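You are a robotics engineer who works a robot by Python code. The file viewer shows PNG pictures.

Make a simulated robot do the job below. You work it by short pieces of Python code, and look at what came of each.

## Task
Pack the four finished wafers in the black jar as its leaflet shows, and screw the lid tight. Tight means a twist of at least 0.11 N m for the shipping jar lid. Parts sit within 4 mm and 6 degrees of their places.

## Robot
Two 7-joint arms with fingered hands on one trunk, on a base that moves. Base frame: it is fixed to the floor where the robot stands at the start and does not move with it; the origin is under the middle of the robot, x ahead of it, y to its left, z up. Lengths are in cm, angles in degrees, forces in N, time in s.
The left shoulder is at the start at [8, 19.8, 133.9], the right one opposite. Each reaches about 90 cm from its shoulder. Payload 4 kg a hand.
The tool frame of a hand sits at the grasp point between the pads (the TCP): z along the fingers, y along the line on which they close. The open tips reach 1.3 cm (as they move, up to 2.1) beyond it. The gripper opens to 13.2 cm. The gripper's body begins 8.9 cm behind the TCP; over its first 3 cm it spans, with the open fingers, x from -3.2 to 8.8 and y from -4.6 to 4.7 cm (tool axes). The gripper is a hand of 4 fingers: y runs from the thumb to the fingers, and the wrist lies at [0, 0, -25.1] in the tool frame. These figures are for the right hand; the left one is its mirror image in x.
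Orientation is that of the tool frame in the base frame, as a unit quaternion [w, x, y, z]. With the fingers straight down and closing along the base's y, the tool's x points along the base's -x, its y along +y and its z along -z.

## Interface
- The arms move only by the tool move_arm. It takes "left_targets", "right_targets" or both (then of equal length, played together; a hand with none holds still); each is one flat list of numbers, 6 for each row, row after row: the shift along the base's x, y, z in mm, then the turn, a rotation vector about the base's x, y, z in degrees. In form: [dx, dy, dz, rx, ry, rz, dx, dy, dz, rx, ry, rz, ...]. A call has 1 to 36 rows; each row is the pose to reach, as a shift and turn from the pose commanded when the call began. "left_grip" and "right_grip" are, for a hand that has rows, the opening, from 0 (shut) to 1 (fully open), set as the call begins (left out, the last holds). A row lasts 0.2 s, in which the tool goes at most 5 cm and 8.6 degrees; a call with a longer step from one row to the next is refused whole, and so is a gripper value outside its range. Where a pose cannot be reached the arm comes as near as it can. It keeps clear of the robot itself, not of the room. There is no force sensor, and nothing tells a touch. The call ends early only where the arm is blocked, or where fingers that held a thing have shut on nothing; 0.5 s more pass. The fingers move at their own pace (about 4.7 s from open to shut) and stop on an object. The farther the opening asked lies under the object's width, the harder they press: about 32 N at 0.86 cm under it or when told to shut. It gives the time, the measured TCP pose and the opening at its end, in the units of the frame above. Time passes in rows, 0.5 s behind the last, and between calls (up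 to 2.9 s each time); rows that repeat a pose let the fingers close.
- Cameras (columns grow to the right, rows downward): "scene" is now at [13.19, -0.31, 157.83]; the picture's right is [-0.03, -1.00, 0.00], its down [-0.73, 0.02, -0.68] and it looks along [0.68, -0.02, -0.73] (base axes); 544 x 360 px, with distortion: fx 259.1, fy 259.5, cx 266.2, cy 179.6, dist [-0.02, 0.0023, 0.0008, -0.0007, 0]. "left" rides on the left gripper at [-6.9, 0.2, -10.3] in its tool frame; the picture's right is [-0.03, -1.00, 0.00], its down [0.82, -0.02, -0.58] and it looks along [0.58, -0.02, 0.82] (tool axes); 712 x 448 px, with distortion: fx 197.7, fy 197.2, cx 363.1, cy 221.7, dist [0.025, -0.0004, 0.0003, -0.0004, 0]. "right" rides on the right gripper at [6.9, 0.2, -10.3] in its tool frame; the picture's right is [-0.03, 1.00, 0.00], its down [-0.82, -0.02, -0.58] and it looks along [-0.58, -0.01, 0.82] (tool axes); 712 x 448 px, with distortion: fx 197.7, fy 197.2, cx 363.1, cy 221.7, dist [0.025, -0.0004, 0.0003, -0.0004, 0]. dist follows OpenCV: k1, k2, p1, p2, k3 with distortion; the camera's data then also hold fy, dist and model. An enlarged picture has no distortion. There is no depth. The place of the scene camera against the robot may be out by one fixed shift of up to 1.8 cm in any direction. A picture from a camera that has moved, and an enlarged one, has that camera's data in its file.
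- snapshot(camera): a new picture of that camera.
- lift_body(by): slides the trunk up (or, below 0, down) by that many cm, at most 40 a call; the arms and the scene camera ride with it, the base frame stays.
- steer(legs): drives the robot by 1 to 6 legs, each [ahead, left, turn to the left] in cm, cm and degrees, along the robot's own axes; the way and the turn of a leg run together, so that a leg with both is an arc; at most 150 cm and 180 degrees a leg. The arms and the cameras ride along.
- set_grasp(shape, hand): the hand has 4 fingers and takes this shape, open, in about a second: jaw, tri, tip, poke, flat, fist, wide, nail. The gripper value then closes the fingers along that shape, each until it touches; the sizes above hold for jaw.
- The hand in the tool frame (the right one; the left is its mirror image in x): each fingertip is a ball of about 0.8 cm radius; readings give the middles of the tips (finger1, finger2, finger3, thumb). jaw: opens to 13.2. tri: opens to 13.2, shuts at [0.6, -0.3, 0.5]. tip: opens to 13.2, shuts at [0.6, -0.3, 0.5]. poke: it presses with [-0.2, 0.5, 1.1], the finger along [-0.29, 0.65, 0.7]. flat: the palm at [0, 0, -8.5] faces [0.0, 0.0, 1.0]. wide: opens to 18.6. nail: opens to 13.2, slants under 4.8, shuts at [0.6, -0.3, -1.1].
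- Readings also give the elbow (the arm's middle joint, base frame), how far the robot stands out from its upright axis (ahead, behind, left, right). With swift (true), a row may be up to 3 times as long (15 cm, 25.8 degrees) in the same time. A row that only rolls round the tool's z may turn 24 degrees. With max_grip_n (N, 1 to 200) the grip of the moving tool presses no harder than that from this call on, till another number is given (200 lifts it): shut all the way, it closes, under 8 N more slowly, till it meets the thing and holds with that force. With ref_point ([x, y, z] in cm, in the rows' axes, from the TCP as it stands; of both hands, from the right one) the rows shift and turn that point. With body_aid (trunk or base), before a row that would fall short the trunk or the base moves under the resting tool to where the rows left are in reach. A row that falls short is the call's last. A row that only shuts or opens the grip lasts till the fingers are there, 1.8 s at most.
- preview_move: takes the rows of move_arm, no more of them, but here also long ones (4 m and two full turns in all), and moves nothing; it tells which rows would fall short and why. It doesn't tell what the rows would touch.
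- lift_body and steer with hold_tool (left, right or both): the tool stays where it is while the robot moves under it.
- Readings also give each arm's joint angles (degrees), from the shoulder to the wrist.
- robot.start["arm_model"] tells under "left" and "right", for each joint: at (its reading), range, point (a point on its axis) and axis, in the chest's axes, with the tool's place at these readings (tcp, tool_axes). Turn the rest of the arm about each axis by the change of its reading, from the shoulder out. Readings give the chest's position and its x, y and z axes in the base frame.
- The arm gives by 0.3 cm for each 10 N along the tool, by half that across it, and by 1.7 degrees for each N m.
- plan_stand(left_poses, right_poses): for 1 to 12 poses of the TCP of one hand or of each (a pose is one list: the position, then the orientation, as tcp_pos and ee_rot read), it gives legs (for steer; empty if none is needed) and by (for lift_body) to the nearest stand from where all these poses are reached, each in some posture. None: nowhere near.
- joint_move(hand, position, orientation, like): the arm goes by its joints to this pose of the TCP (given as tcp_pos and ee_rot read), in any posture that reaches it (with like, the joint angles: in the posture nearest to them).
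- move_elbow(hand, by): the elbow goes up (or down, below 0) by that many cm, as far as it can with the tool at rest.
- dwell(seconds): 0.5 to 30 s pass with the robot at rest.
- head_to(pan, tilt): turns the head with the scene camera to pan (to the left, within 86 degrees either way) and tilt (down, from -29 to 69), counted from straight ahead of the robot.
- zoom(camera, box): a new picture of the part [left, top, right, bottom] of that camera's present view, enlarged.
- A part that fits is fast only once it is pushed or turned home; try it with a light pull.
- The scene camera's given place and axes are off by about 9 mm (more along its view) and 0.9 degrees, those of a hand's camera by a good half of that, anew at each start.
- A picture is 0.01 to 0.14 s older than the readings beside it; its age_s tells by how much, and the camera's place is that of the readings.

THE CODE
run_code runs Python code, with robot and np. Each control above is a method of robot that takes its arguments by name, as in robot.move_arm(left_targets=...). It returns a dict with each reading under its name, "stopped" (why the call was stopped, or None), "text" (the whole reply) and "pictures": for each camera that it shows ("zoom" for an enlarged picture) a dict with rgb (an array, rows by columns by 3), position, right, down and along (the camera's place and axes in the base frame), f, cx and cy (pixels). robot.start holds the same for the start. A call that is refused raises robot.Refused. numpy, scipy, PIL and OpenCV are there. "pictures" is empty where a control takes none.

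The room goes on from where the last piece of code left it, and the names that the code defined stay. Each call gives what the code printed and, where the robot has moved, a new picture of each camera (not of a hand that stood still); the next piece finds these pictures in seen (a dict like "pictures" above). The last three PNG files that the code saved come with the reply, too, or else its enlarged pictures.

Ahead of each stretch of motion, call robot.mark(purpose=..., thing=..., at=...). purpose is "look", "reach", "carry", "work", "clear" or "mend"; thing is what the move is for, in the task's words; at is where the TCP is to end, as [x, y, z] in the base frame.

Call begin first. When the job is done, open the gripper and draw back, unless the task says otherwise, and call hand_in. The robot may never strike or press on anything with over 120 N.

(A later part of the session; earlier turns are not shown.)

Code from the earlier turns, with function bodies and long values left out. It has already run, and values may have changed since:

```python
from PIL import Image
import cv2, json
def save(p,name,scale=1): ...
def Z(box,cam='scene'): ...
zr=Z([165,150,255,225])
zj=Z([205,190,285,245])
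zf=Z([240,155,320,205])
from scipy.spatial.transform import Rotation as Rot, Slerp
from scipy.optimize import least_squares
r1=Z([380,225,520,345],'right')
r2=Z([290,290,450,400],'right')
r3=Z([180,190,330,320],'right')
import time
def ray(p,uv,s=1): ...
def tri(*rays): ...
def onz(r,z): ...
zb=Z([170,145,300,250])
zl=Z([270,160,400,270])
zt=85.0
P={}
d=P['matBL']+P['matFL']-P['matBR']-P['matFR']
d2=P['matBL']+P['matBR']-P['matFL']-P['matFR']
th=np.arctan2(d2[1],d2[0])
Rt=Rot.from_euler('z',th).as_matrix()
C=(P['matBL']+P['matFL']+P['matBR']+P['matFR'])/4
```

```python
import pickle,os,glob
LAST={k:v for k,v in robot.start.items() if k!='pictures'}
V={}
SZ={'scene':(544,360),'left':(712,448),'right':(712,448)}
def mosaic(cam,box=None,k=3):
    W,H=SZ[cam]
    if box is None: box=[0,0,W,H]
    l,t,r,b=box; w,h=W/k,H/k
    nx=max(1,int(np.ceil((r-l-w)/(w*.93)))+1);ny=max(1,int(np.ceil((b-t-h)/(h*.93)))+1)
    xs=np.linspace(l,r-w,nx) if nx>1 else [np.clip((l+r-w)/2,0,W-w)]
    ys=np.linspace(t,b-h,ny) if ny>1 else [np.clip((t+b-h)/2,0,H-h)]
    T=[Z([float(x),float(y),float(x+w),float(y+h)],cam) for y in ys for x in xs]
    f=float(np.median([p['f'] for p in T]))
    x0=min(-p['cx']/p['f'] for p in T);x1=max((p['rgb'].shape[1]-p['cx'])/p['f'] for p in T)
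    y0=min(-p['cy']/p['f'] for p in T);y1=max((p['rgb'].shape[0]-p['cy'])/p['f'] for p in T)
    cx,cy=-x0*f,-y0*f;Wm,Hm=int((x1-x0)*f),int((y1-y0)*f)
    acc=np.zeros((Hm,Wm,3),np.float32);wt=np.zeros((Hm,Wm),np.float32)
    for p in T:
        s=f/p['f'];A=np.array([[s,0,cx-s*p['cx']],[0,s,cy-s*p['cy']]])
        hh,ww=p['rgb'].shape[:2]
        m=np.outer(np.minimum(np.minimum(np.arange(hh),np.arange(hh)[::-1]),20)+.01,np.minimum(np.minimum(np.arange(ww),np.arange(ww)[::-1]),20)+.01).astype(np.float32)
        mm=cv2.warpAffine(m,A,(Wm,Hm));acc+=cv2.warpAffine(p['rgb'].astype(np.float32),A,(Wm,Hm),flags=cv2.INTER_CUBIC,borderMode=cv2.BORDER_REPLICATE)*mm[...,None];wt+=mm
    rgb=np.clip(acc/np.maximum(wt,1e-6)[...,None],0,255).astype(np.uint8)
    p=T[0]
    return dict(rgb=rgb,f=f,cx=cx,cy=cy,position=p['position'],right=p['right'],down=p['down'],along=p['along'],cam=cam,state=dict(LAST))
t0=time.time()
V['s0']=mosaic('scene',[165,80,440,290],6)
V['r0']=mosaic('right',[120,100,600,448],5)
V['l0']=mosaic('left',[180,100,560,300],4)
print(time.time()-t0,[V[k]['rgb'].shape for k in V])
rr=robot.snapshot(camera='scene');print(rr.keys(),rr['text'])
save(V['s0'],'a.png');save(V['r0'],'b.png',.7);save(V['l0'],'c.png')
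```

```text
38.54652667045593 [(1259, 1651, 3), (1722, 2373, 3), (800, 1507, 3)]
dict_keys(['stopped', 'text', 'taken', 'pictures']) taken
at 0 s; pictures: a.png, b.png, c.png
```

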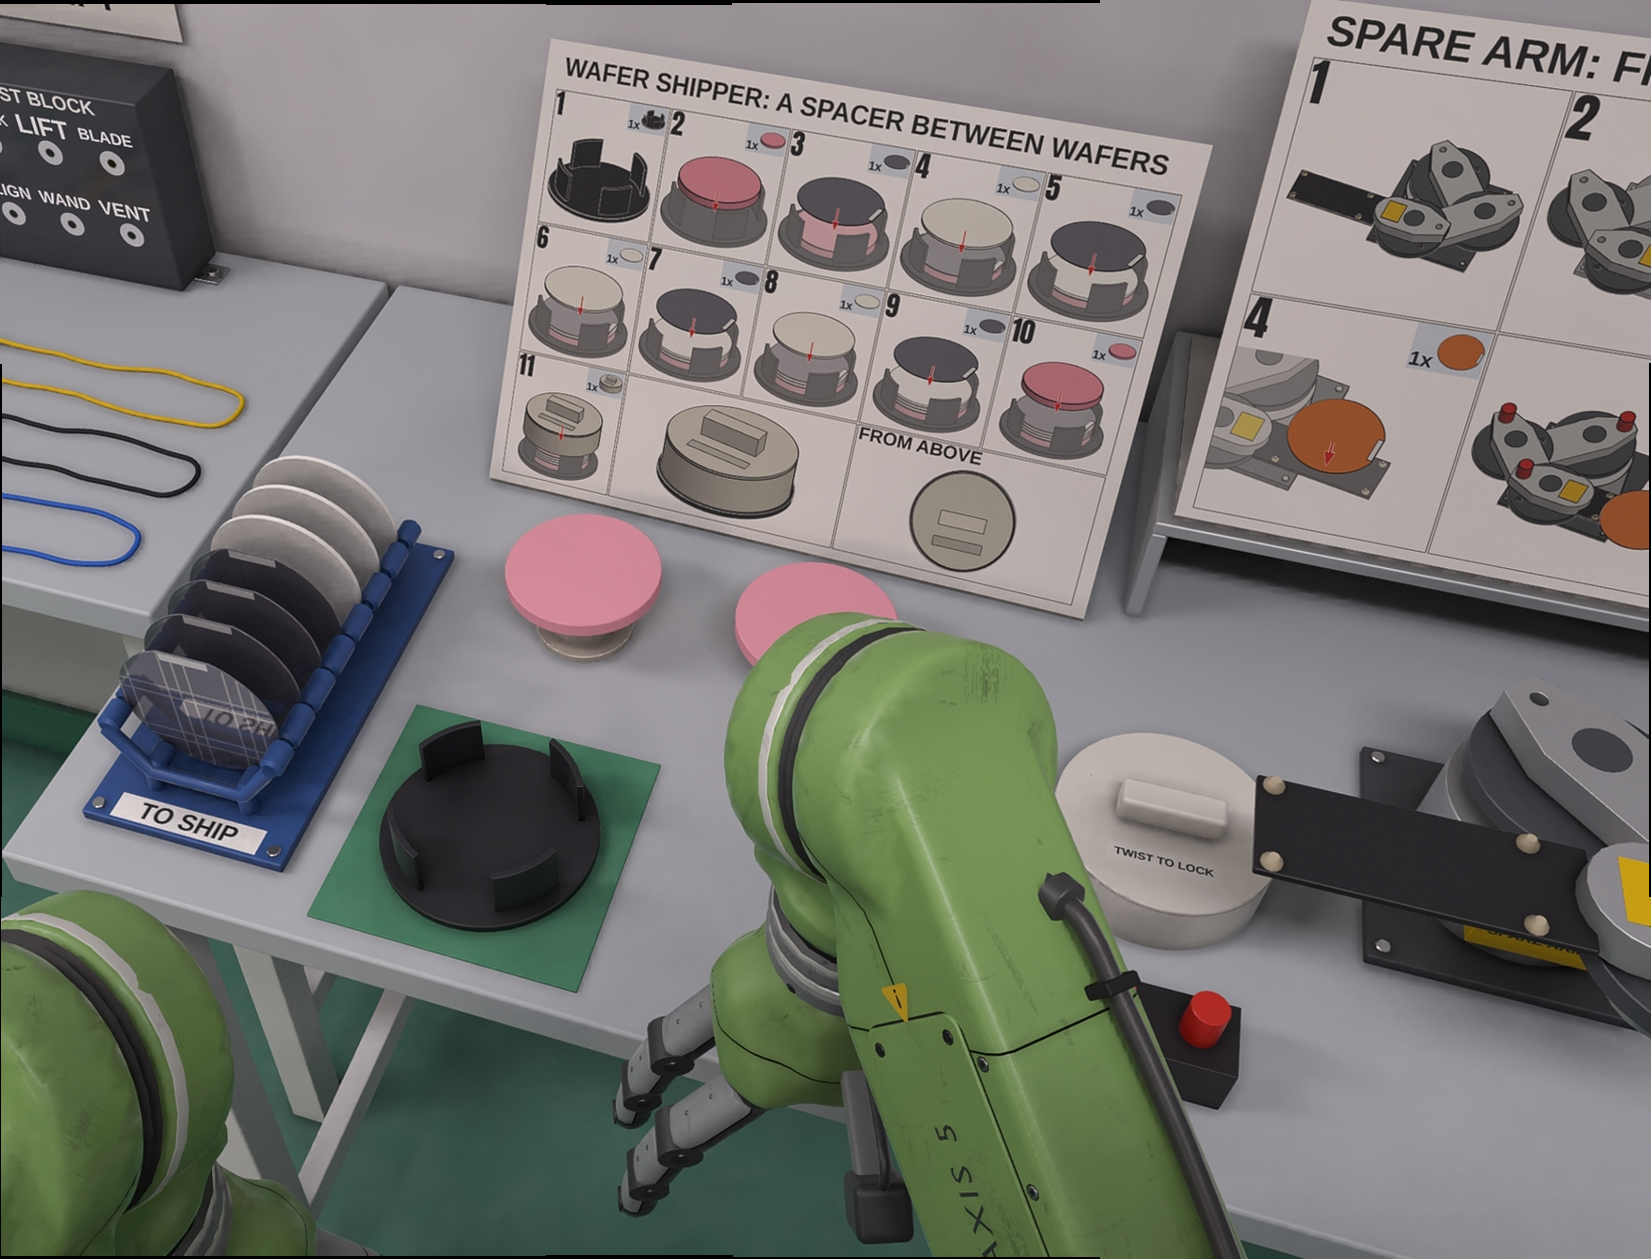

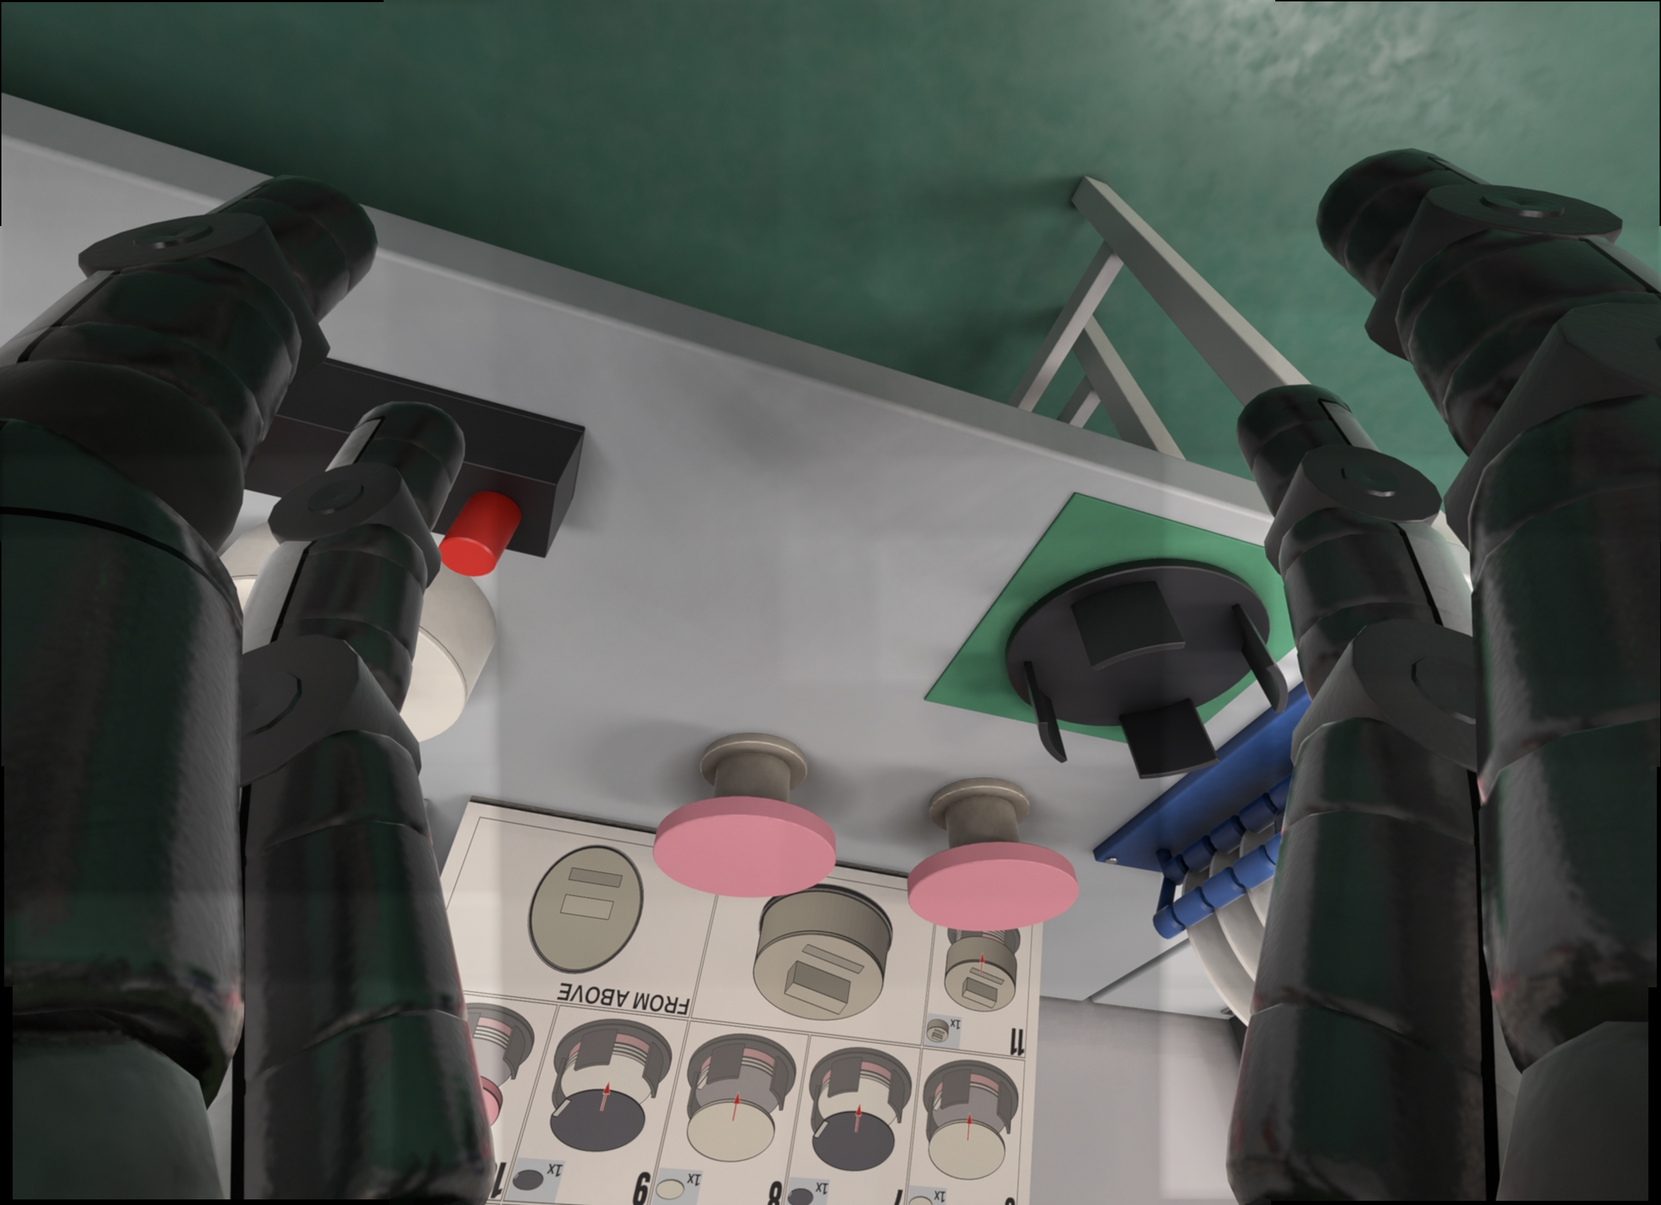

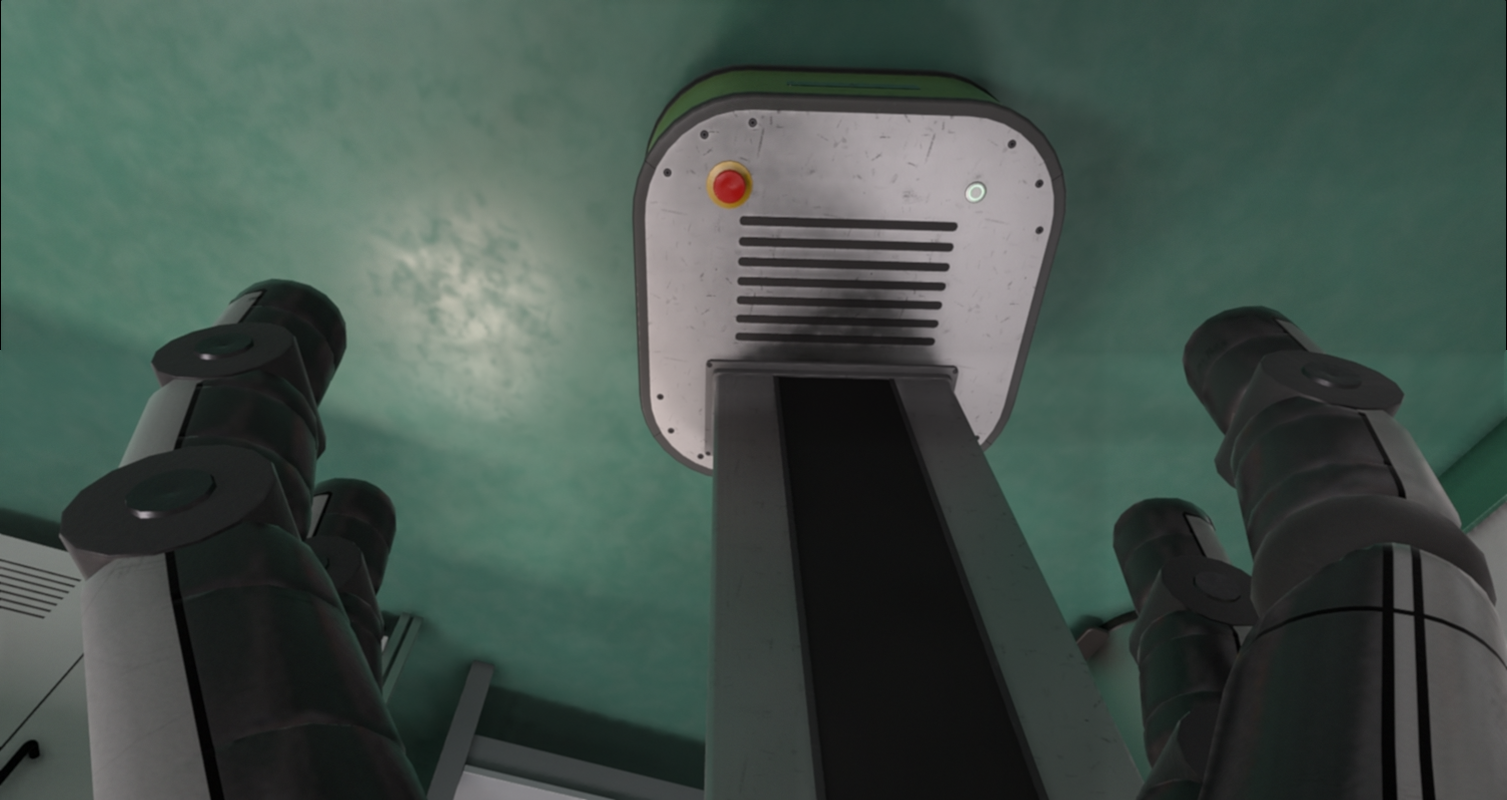

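```python
def q2R(q): return Rot.from_quat([q[1],q[2],q[3],q[0]]).as_matrix()
def R2q(R): q=Rot.from_matrix(R).as_quat();return [q[3],q[0],q[1],q[2]]
def rv(v): return Rot.from_rotvec(np.radians(v)).as_matrix()
def pose(h,st=None):
    st=st or LAST;return np.array(st[h+'_tcp_pos'],float),q2R(st[h+'_ee_rot'])
def tips(h,st=None):
    st=st or LAST;p,R=pose(h,st);return p+np.array(st[h+'_fingertips'])@R.T
CAL={'scene':np.zeros(6),'left':np.zeros(6),'right':np.zeros(6)}
def campose(v,cal=None):
    c=CAL[v['cam']] if cal is None else cal
    R=np.array([v['right'],v['down'],v['along']],float).T
    U,_,Vt=np.linalg.svd(R);R=U@Vt
    o,R=np.array(v['position'],float)+R@c[:3],R@rv(c[3:6])
    if cal is None and 'adj' in v: o,R=o+R@v['adj'][:3],R@rv(v['adj'][3:])
    return o,R
def proj(v,X,cal=None):
    o,R=campose(v,cal);Y=(np.atleast_2d(X)-o)@R
    return np.c_[v['cx']+v['f']*Y[:,0]/Y[:,2],v['cy']+v['f']*Y[:,1]/Y[:,2]]
def vray(v,uv,cal=None):
    o,R=campose(v,cal);d=R@np.array([(uv[0]-v['cx'])/v['f'],(uv[1]-v['cy'])/v['f'],1]);return o,d/np.linalg.norm(d)
def circ(c,n,r,a0=0,a1=360,N=90,e1=None):
    n=np.array(n,float);n/=np.linalg.norm(n)
    if e1 is None: e1=np.array([1.,0,0]) if abs(n[0])<.8 else np.array([0,0,1.])
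    e1=e1-n*(e1@n);e1=e1/np.linalg.norm(e1);e2=np.cross(n,e1);a=np.radians(np.linspace(a0,a1,N))
    return np.array(c)+r*(np.outer(np.cos(a),e1)+np.outer(np.sin(a),e2))
def ball(v,c,r=.8,cal=None):
    o,_=campose(v,cal);d=c-o;L=np.linalg.norm(d);return circ(o+d*(1-r*r/L/L),d,r*np.sqrt(1-r*r/L/L),N=40)
def show(v,name,box=None,s=1,curves=(),pts=(),gam=1,grid=0,cal=None):
    im=v['rgb']
    if box is None: box=[0,0,im.shape[1],im.shape[0]]
    l,t,r,b=[int(x) for x in box];l=max(l,0);t=max(t,0)
    im=(255*(im[t:b,l:r]/255.)**gam).astype(np.uint8)
    im=cv2.resize(im,None,fx=s,fy=s,interpolation=cv2.INTER_CUBIC if s>=1 else cv2.INTER_AREA).copy()
    tf=lambda uv:((np.atleast_2d(uv)-[l,t]+.5)*s-.5)
    cols=[(255,255,0),(0,255,255),(255,60,60),(60,255,60),(255,0,255)]
    for i,cu in enumerate(curves):
        for u in tf(proj(v,cu,cal)):
            if np.all(np.abs(u)<1e4): cv2.circle(im,(int(u[0]*16),int(u[1]*16)),14,cols[i%5],-1,cv2.LINE_AA,4)
    for u in pts:
        u=tf(u)[0];cv2.drawMarker(im,(int(round(u[0])),int(round(u[1]))),(255,0,0),cv2.MARKER_CROSS,5,1)
    if grid:
        for x in range((l//grid+1)*grid,r,grid):
            X=int(tf([x,0])[0,0]);cv2.line(im,(X,0),(X,8),(255,255,0));cv2.putText(im,str(x),(X-14,20),0,.4,(255,255,0))
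        for y in range((t//grid+1)*grid,b,grid):
            Y=int(tf([0,y])[0,1]);cv2.line(im,(0,Y),(8,Y),(255,255,0));cv2.putText(im,str(y),(10,Y+4),0,.4,(255,255,0))
    if name: Image.fromarray(im).save(name)
    return im
AM=robot.start['arm_model']
def fk(h,q,full=False):
    m=AM[h];R=np.eye(3);t=np.zeros(3);pts=[];ax=[]
    for i in range(7):
        a=np.array(m['axis'][i]);a=a/np.linalg.norm(a);p=np.array(m['point'][i])
        pts.append(R@p+t);ax.append(R@a)
        Ri=cv2.Rodrigues(a*np.radians(q[i]-m['at'][i]))[0];t=R@(p-Ri@p)+t;R=R@Ri
    p=R@np.array(m['tcp'])+t;Rr=R@np.array(m['tool_axes']).T
    return (p,Rr,np.array(pts),np.array(ax)) if full else (p,Rr)
for h in('left','right'):
    p,R,pts,ax=fk(h,[0,0,0,0,0,0,0],True);print(h,p,R,pts,ax,sep='\n')
show(V['s0'],'a.png',[560,900,960,1259],2.5,[ball(V['s0'],c) for c in tips('right')],gam=.6)
show(V['r0'],'b.png',[0,100,2373,1000],.6,[ball(V['r0'],c) for c in tips('right')],gam=.6)
show(V['l0'],'c.png',None,.8,[ball(V['l0'],c) for c in tips('left')],gam=.6);
```

```text
left
[  7.963  19.735 -89.228]
[[-0.     1.     0.001]
 [ 1.     0.    -0.   ]
 [-0.     0.001 -1.   ]]
[[  7.9    19.74   10.03 ]
 [  7.91   19.741   0.02 ]
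 [  7.913  19.739 -16.776]
 [ 11.525  19.742 -33.577]
 [  7.925  19.74  -43.351]
 [  7.941  19.734 -64.098]
 [  7.95   19.736 -71.098]]
[[-0.001 -0.     1.   ]
 [ 0.    -1.    -0.   ]
 [ 0.    -1.    -0.   ]
 [ 0.    -1.    -0.   ]
 [-0.001 -0.     1.   ]
 [-0.    -0.866  0.5  ]
 [-0.001  0.     1.   ]]
right
[  7.962 -19.755 -89.219]
[[ 0.     1.     0.001]
 [ 1.    -0.     0.   ]
 [ 0.     0.001 -1.   ]]
[[  7.9   -19.77   10.02 ]
 [  7.91  -19.771   0.02 ]
 [  7.923 -19.764 -16.774]
 [ 11.535 -19.764 -33.565]
 [  7.937 -19.762 -43.33 ]
 [  7.952 -19.753 -64.079]
 [  7.96  -19.757 -71.079]]
[[ 0.001  0.    -1.   ]
 [-0.    -1.    -0.   ]
 [-0.    -1.    -0.   ]
 [-0.    -1.    -0.   ]
 [ 0.001  0.    -1.   ]
 [ 0.    -0.866 -0.5  ]
 [ 0.001  0.    -1.   ]]
at 0 s; pictures: a.png, b.png, c.png
```

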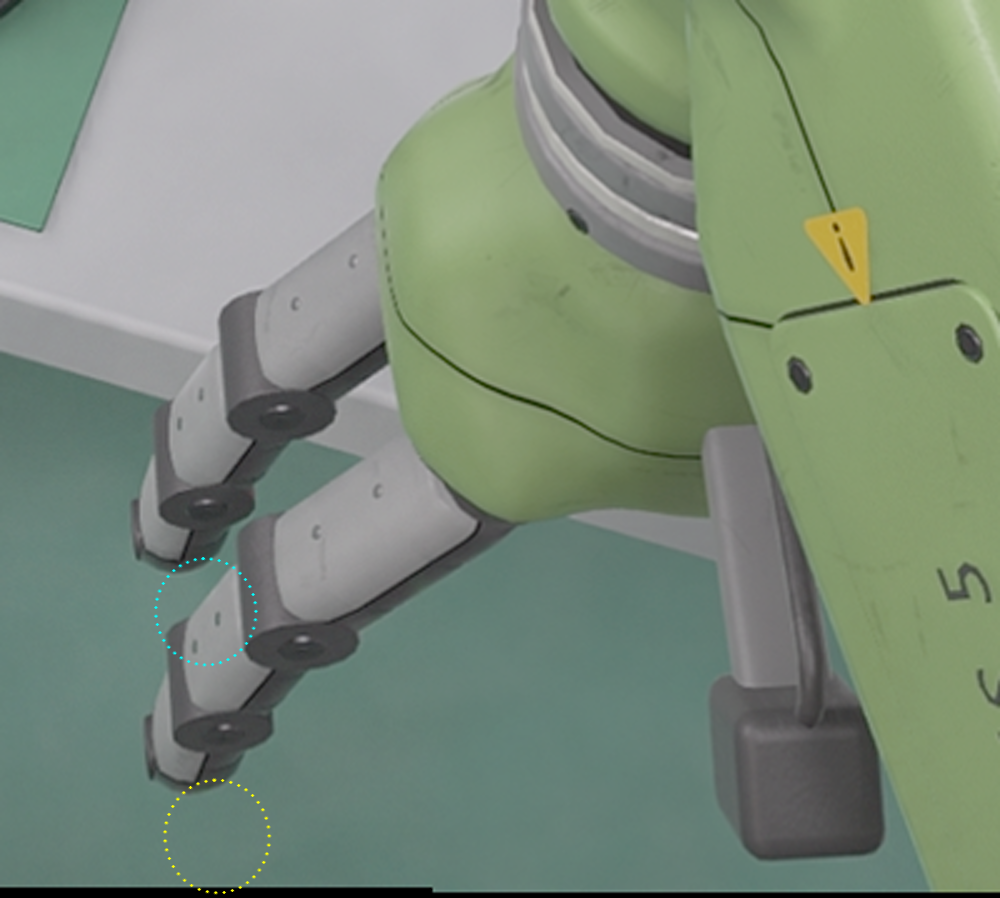

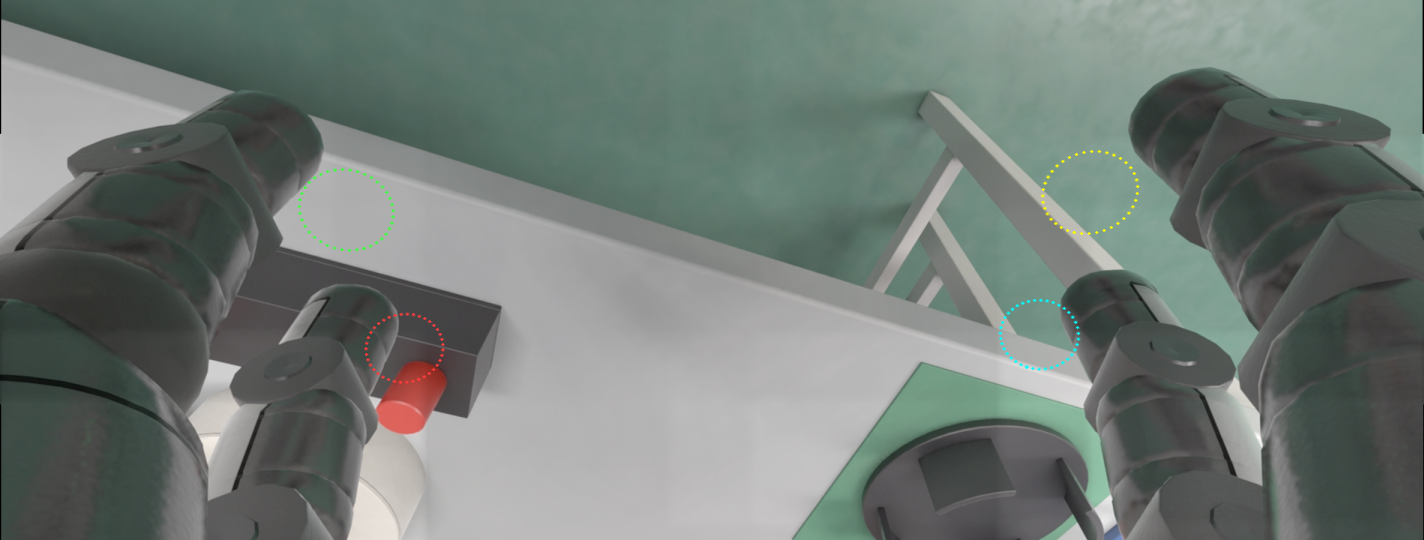

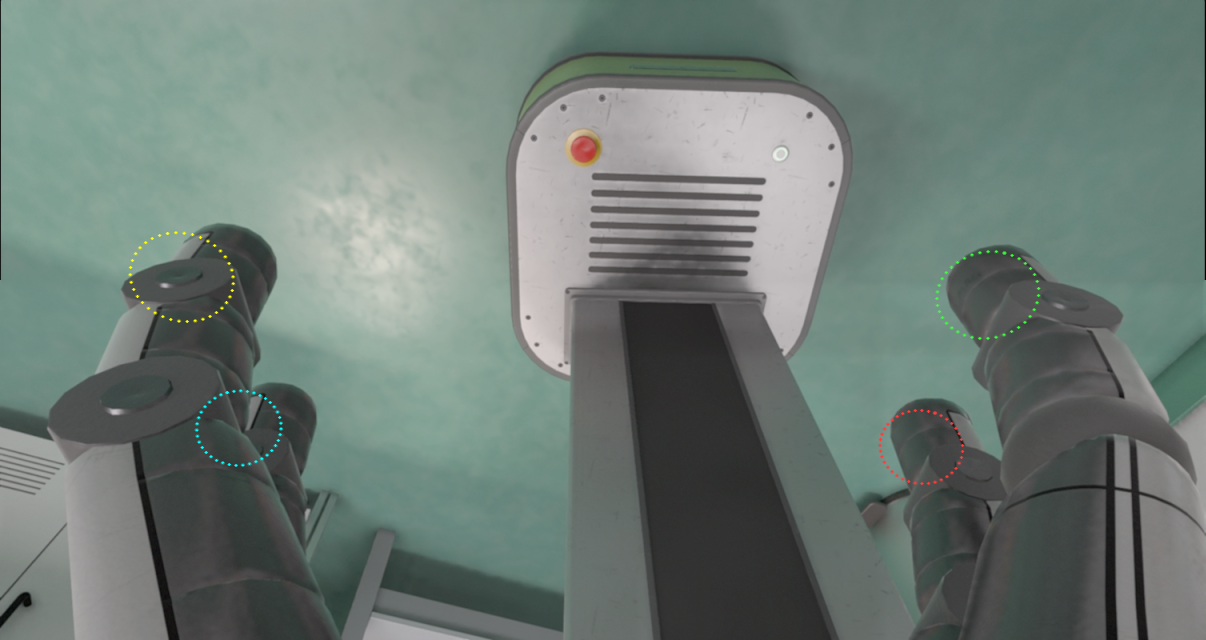

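```python
from scipy.ndimage import map_coordinates, gaussian_filter1d, gaussian_filter
def fitc(v,h,uv):
    f=lambda c:np.r_[((proj(v,tips(h,v['state']),c)-uv)/4).ravel(),c[:3]/[.6,.6,1.5],c[3:]/.5]
    return least_squares(f,np.zeros(6)).x
CAL['right']=fitc(V['r0'],'right',np.array([(1195,125),(1110,312),(352,326),(262,143)])/.6+[0,100])
CAL['left']=fitc(V['l0'],'left',np.array([(228,267),(277,420),(932,435),(998,288)])/.8)
print(CAL)
def edge_search(v,uv,nrm,w=8,pol=0,sig=1.0,chan=None,log=True,avg=1):
    # subpixel edge along normals; pol +1: brighter outward
    im=v['rgb'];ts=np.arange(-w,w+.01,.25);tn=np.c_[-nrm[:,1],nrm[:,0]]
    prof=0
    for a in np.arange(-avg,avg+.1):
        Pp=uv[:,None,:]+ts[None,:,None]*nrm[:,None,:]+a*tn[:,None,:]
        prof=prof+np.stack([map_coordinates(im[...,c],[Pp[...,1],Pp[...,0]],order=1,output=np.float32,mode='nearest') for c in range(3)],-1)
    prof=prof/(2*avg+1)
    g=gaussian_filter1d(prof,sig*4,axis=1,order=1)*4
    if chan is not None: sc=g@np.array(chan,float)*(pol or 1)
    elif pol: sc=g.mean(-1)*pol
    else: sc=np.linalg.norm(g,axis=-1)/1.73
    i=np.argmax(sc,1);m=sc[np.arange(len(i)),i]
    m=np.where((i<2)|(i>len(ts)-3),0,m)
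    m=np.where((uv[:,0]<w+5)|(uv[:,1]<w+5)|(uv[:,0]>im.shape[1]-w-5)|(uv[:,1]>im.shape[0]-w-5),0,m)
    return uv+ts[i][:,None]*nrm,m
def tip_edges(v,h,idx=range(4),w=10,lim=-.05,dirs=None,thr=3):
    out=[];p,R=pose(h,v['state']);T=tips(h,v['state'])
    for i in idx:
        c=T[i];uv=proj(v,ball(v,c))[:-1];cc=proj(v,c)[0]
        dl=np.array([0,0,-1.]) if dirs is None else np.array([0,np.sin(np.radians(dirs))*(1 if i<2 else -1),-np.cos(np.radians(dirs))])
        B=ball(v,c)[:-1];ok=((B-c)/.8)@(R@dl)<lim
        tg=np.roll(uv,-1,0)-np.roll(uv,1,0);n=np.c_[tg[:,1],-tg[:,0]];n/=np.linalg.norm(n,axis=1)[:,None];n*=np.sign(np.sum(n*(uv-cc),1))[:,None]
        e,m=edge_search(v,uv[ok],n[ok],w,1)
        out.append((h,i,e[m>thr]))
    return out
def rays(v,uv,cal=None):
    o,R=campose(v,cal);uv=np.atleast_2d(uv);d=np.c_[(uv[:,0]-v['cx'])/v['f'],(uv[:,1]-v['cy'])/v['f'],np.ones(len(uv))]@R.T
    return o,d/np.linalg.norm(d,axis=1)[:,None]
def tipres(v,E,cal=None,r=.79):
    res=[]
    for h,i,e in E:
        if len(e)==0: continue
        o,d=rays(v,e,cal);res.append(np.linalg.norm(np.cross(tips(h,v['state'])[i]-o,d),axis=1)-r)
    return np.concatenate(res)
for n,h in(('r0','right'),('l0','left')):
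    v=V[n]
    for w in(16,8):
        v['tipE']=tip_edges(v,h,w=w)
        s=least_squares(lambda c:np.r_[tipres(v,v['tipE'],c[:6],c[6])/.06,c[:3]/[.6,.6,1.5],c[3:6]/.5],np.r_[CAL[h],.8],loss='soft_l1')
        CAL[h]=s.x[:6]
    print(h,s.x,np.std(tipres(v,v['tipE'])))
show(V['r0'],'b.png',[0,100,2373,1000],.6,[ball(V['r0'],c) for c in tips('right')],np.vstack([e[2] for e in V['r0']['tipE']]),gam=.6)
show(V['l0'],'c.png',None,.8,[ball(V['l0'],c) for c in tips('left')],np.vstack([e[2] for e in V['l0']['tipE']]),gam=.6);
```

```text
{'scene': array([0., 0., 0., 0., 0., 0.]), 'left': array([-0.555,  0.229, -0.483,  0.053,  0.017, -0.026]), 'right': array([-0.171,  0.583,  2.42 , -0.18 ,  0.054, -0.217])}
right [-0.05   0.674  2.362  0.246 -0.295 -0.045  0.791] 0.03477699017677167
left [-0.88   0.324 -0.504  0.434  1.152  0.206  0.831] 0.025354936901772342
at 0 s; pictures: b.png, c.png
```

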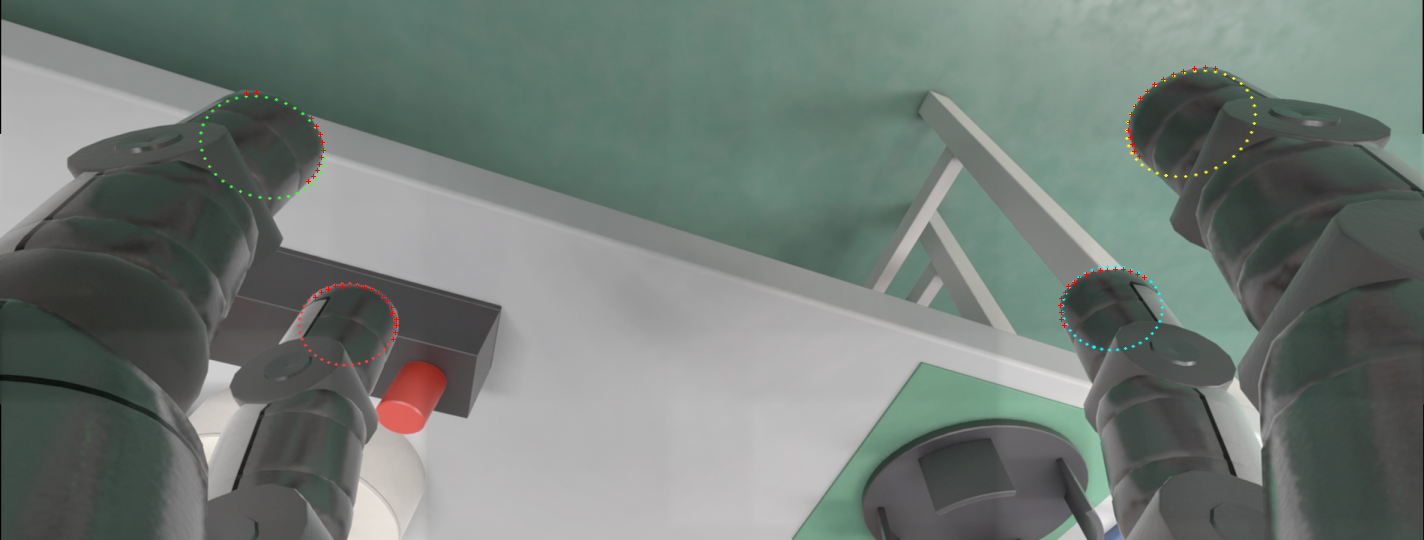

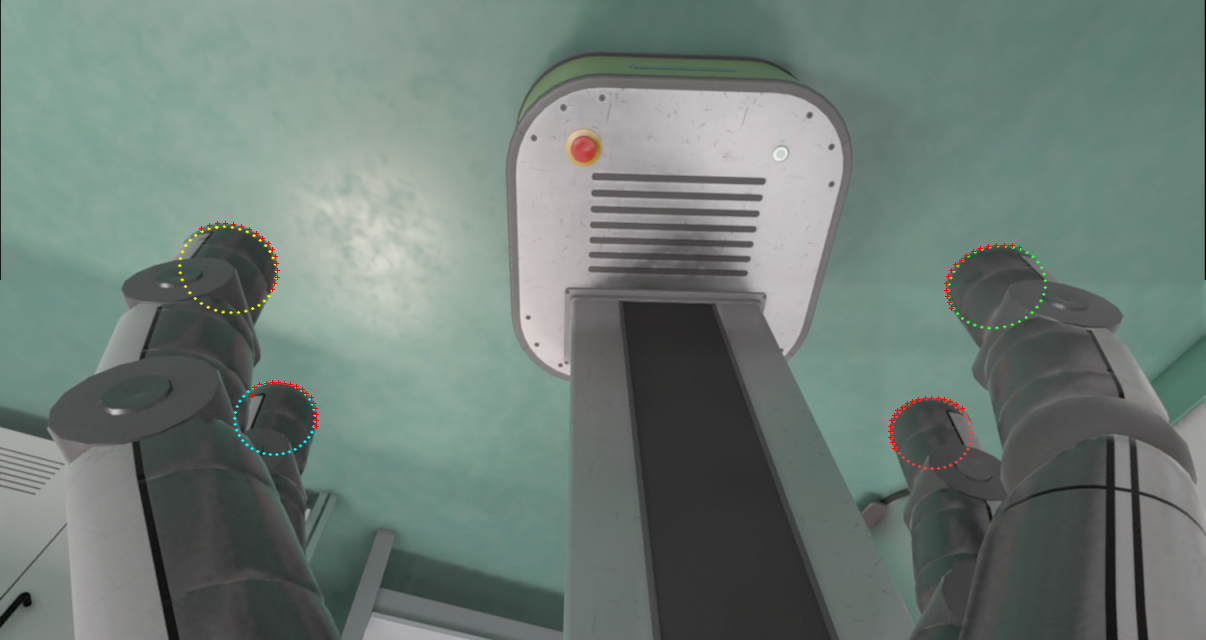

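```python
def conv(p,uv,s,v):
    u,w=(uv[0]+.5)/s-.5,(uv[1]+.5)/s-.5
    return np.array([(u-p['cx'])/p['f']*v['f']+v['cx'],(w-p['cy'])/p['f']*v['f']+v['cy']])
s0,r0=V['s0'],V['r0']
M=[((577,992),np.array((1074,492))/.7),(conv(zj,(941,230),2,s0),conv(r1,(185,417),1.5,r0)),
(conv(zr,(814,212),2,s0),conv(r2,(973,345),1.5,r0)),(conv(zj,(572,478),2,s0),conv(r1,(599,326),1.5,r0)),(conv(zj,(714,422),2,s0),conv(r1,(452,364),1.5,r0)),
(conv(zj,(580,551),2,s0),conv(r1,(553,230),1.5,r0)),(conv(zj,(545,138),2,s0),conv(r1,(529,541),1.5,r0)),((1084,618),np.array((471,801))/.7),((833,548),np.array((716,896))/.7),((608,494),np.array((934,925))/.7)][:9]
tipuv=np.array([(200,738),(182,521)])/2.5+[560,900]
def f(x):
    cs,cr=x[:6],x[6:12];X=x[12:].reshape(-1,3)
    return np.r_[((proj(s0,X,cs)-np.array([m[0] for m in M]))/1.5).ravel(),((proj(r0,X,cr)-np.array([m[1] for m in M]))/1.5).ravel(),((proj(s0,tips('right')[:2],cs)-tipuv)/3).ravel(),
      tipres(r0,r0['tipE'],cr,.8)/.08,cs[:3]/[1.2,1.2,2],cs[3:]/.9,cr[:3]/[.6,.6,1.5],cr[3:]/.5,(X[0,2]-X[1,2])/.05,(X[0,2]-X[7,2]+.2)/.3]
X0=np.array([tri(vray(s0,a),vray(r0,b))[0] for a,b in M])
s=least_squares(f,np.r_[CAL['scene'],CAL['right'],X0.ravel()],loss='soft_l1')
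print(s.x[:12],s.cost);print(s.x[12:].reshape(-1,3));CAL['scene']=s.x[:6];CAL['right']=s.x[6:12]
# finger joint caps in the tool frame
def toolray(v,uv,h):
    o,d=vray(v,uv);p,R=pose(h,v['state']);return R.T@(o-p),R.T@d
def pair(v,h,a,b):
    o1,d1=toolray(v,a,h);o2,d2=toolray(v,b,h);sg=1 if h=='right' else -1
    return tri((o1,d1),(o2+[sg*3.6,0,0],d2))
print('DIP',pair(r0,'right',np.array((1523,203))/.7,np.array((1368,478))/.7),pair(r0,'right',np.array((173,235))/.7,np.array((335,496))/.7))
print('DIP s',tri(toolray(s0,np.array((225,728))/2.5+[560,900],'right'),toolray(r0,np.array((1523,203))/.7,'right')))
o,d=toolray(s0,np.array((303,645))/2.5+[560,900],'right');print('PIP s',o+d*(2.9-o[0])/d[0])
o,d=toolray(V['l0'],(170,493),'left');print('PIP l',o+d*(-2.9-o[0])/d[0])
o,d=toolray(V['l0'],(225,346),'left');print('DIP l',o+d*(-2.8-o[0])/d[0])
```

```text
[ 0.077  0.519 -1.721 -0.231  0.665  1.321 -0.072  0.648  2.375  0.161 -0.202 -0.049] 12.944600667908782
[[ 51.836  -0.584  84.916]
 [ 66.432  -6.218  84.914]
 [ 84.348   7.187  85.526]
 [ 56.562   3.604  88.99 ]
 [ 57.954   0.08   89.054]
 [ 56.524   3.597  85.749]
 [ 67.181   4.2    88.886]
 [ 76.32  -34.346  85.118]
 [ 79.476 -18.564  89.344]]
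DIP (array([ 2.719,  6.858, -1.844]), [0.04, 0.04]) (array([ 2.722, -6.855, -1.882]), [0.04, 0.04])
DIP s (array([ 2.609,  7.063, -1.705]), [0.05, 0.05])
PIP s [ 2.9    6.016 -5.434]
PIP l [-2.9    5.69  -5.121]
DIP l [-2.8    6.789 -1.987]
at 0 s; pictures: none, as the robot has not moved
```

```python
show(s0,'a.png',[370,705,610,940],5,gam=.55,grid=20)
show(r0,'b.png',[1420,780,1860,1130],3,gam=.5,grid=20)
show(s0,'c.png',[80,440,470,890],3,gam=.7,grid=20);
```

```text
at 0 s; pictures: a.png, b.png, c.png
```

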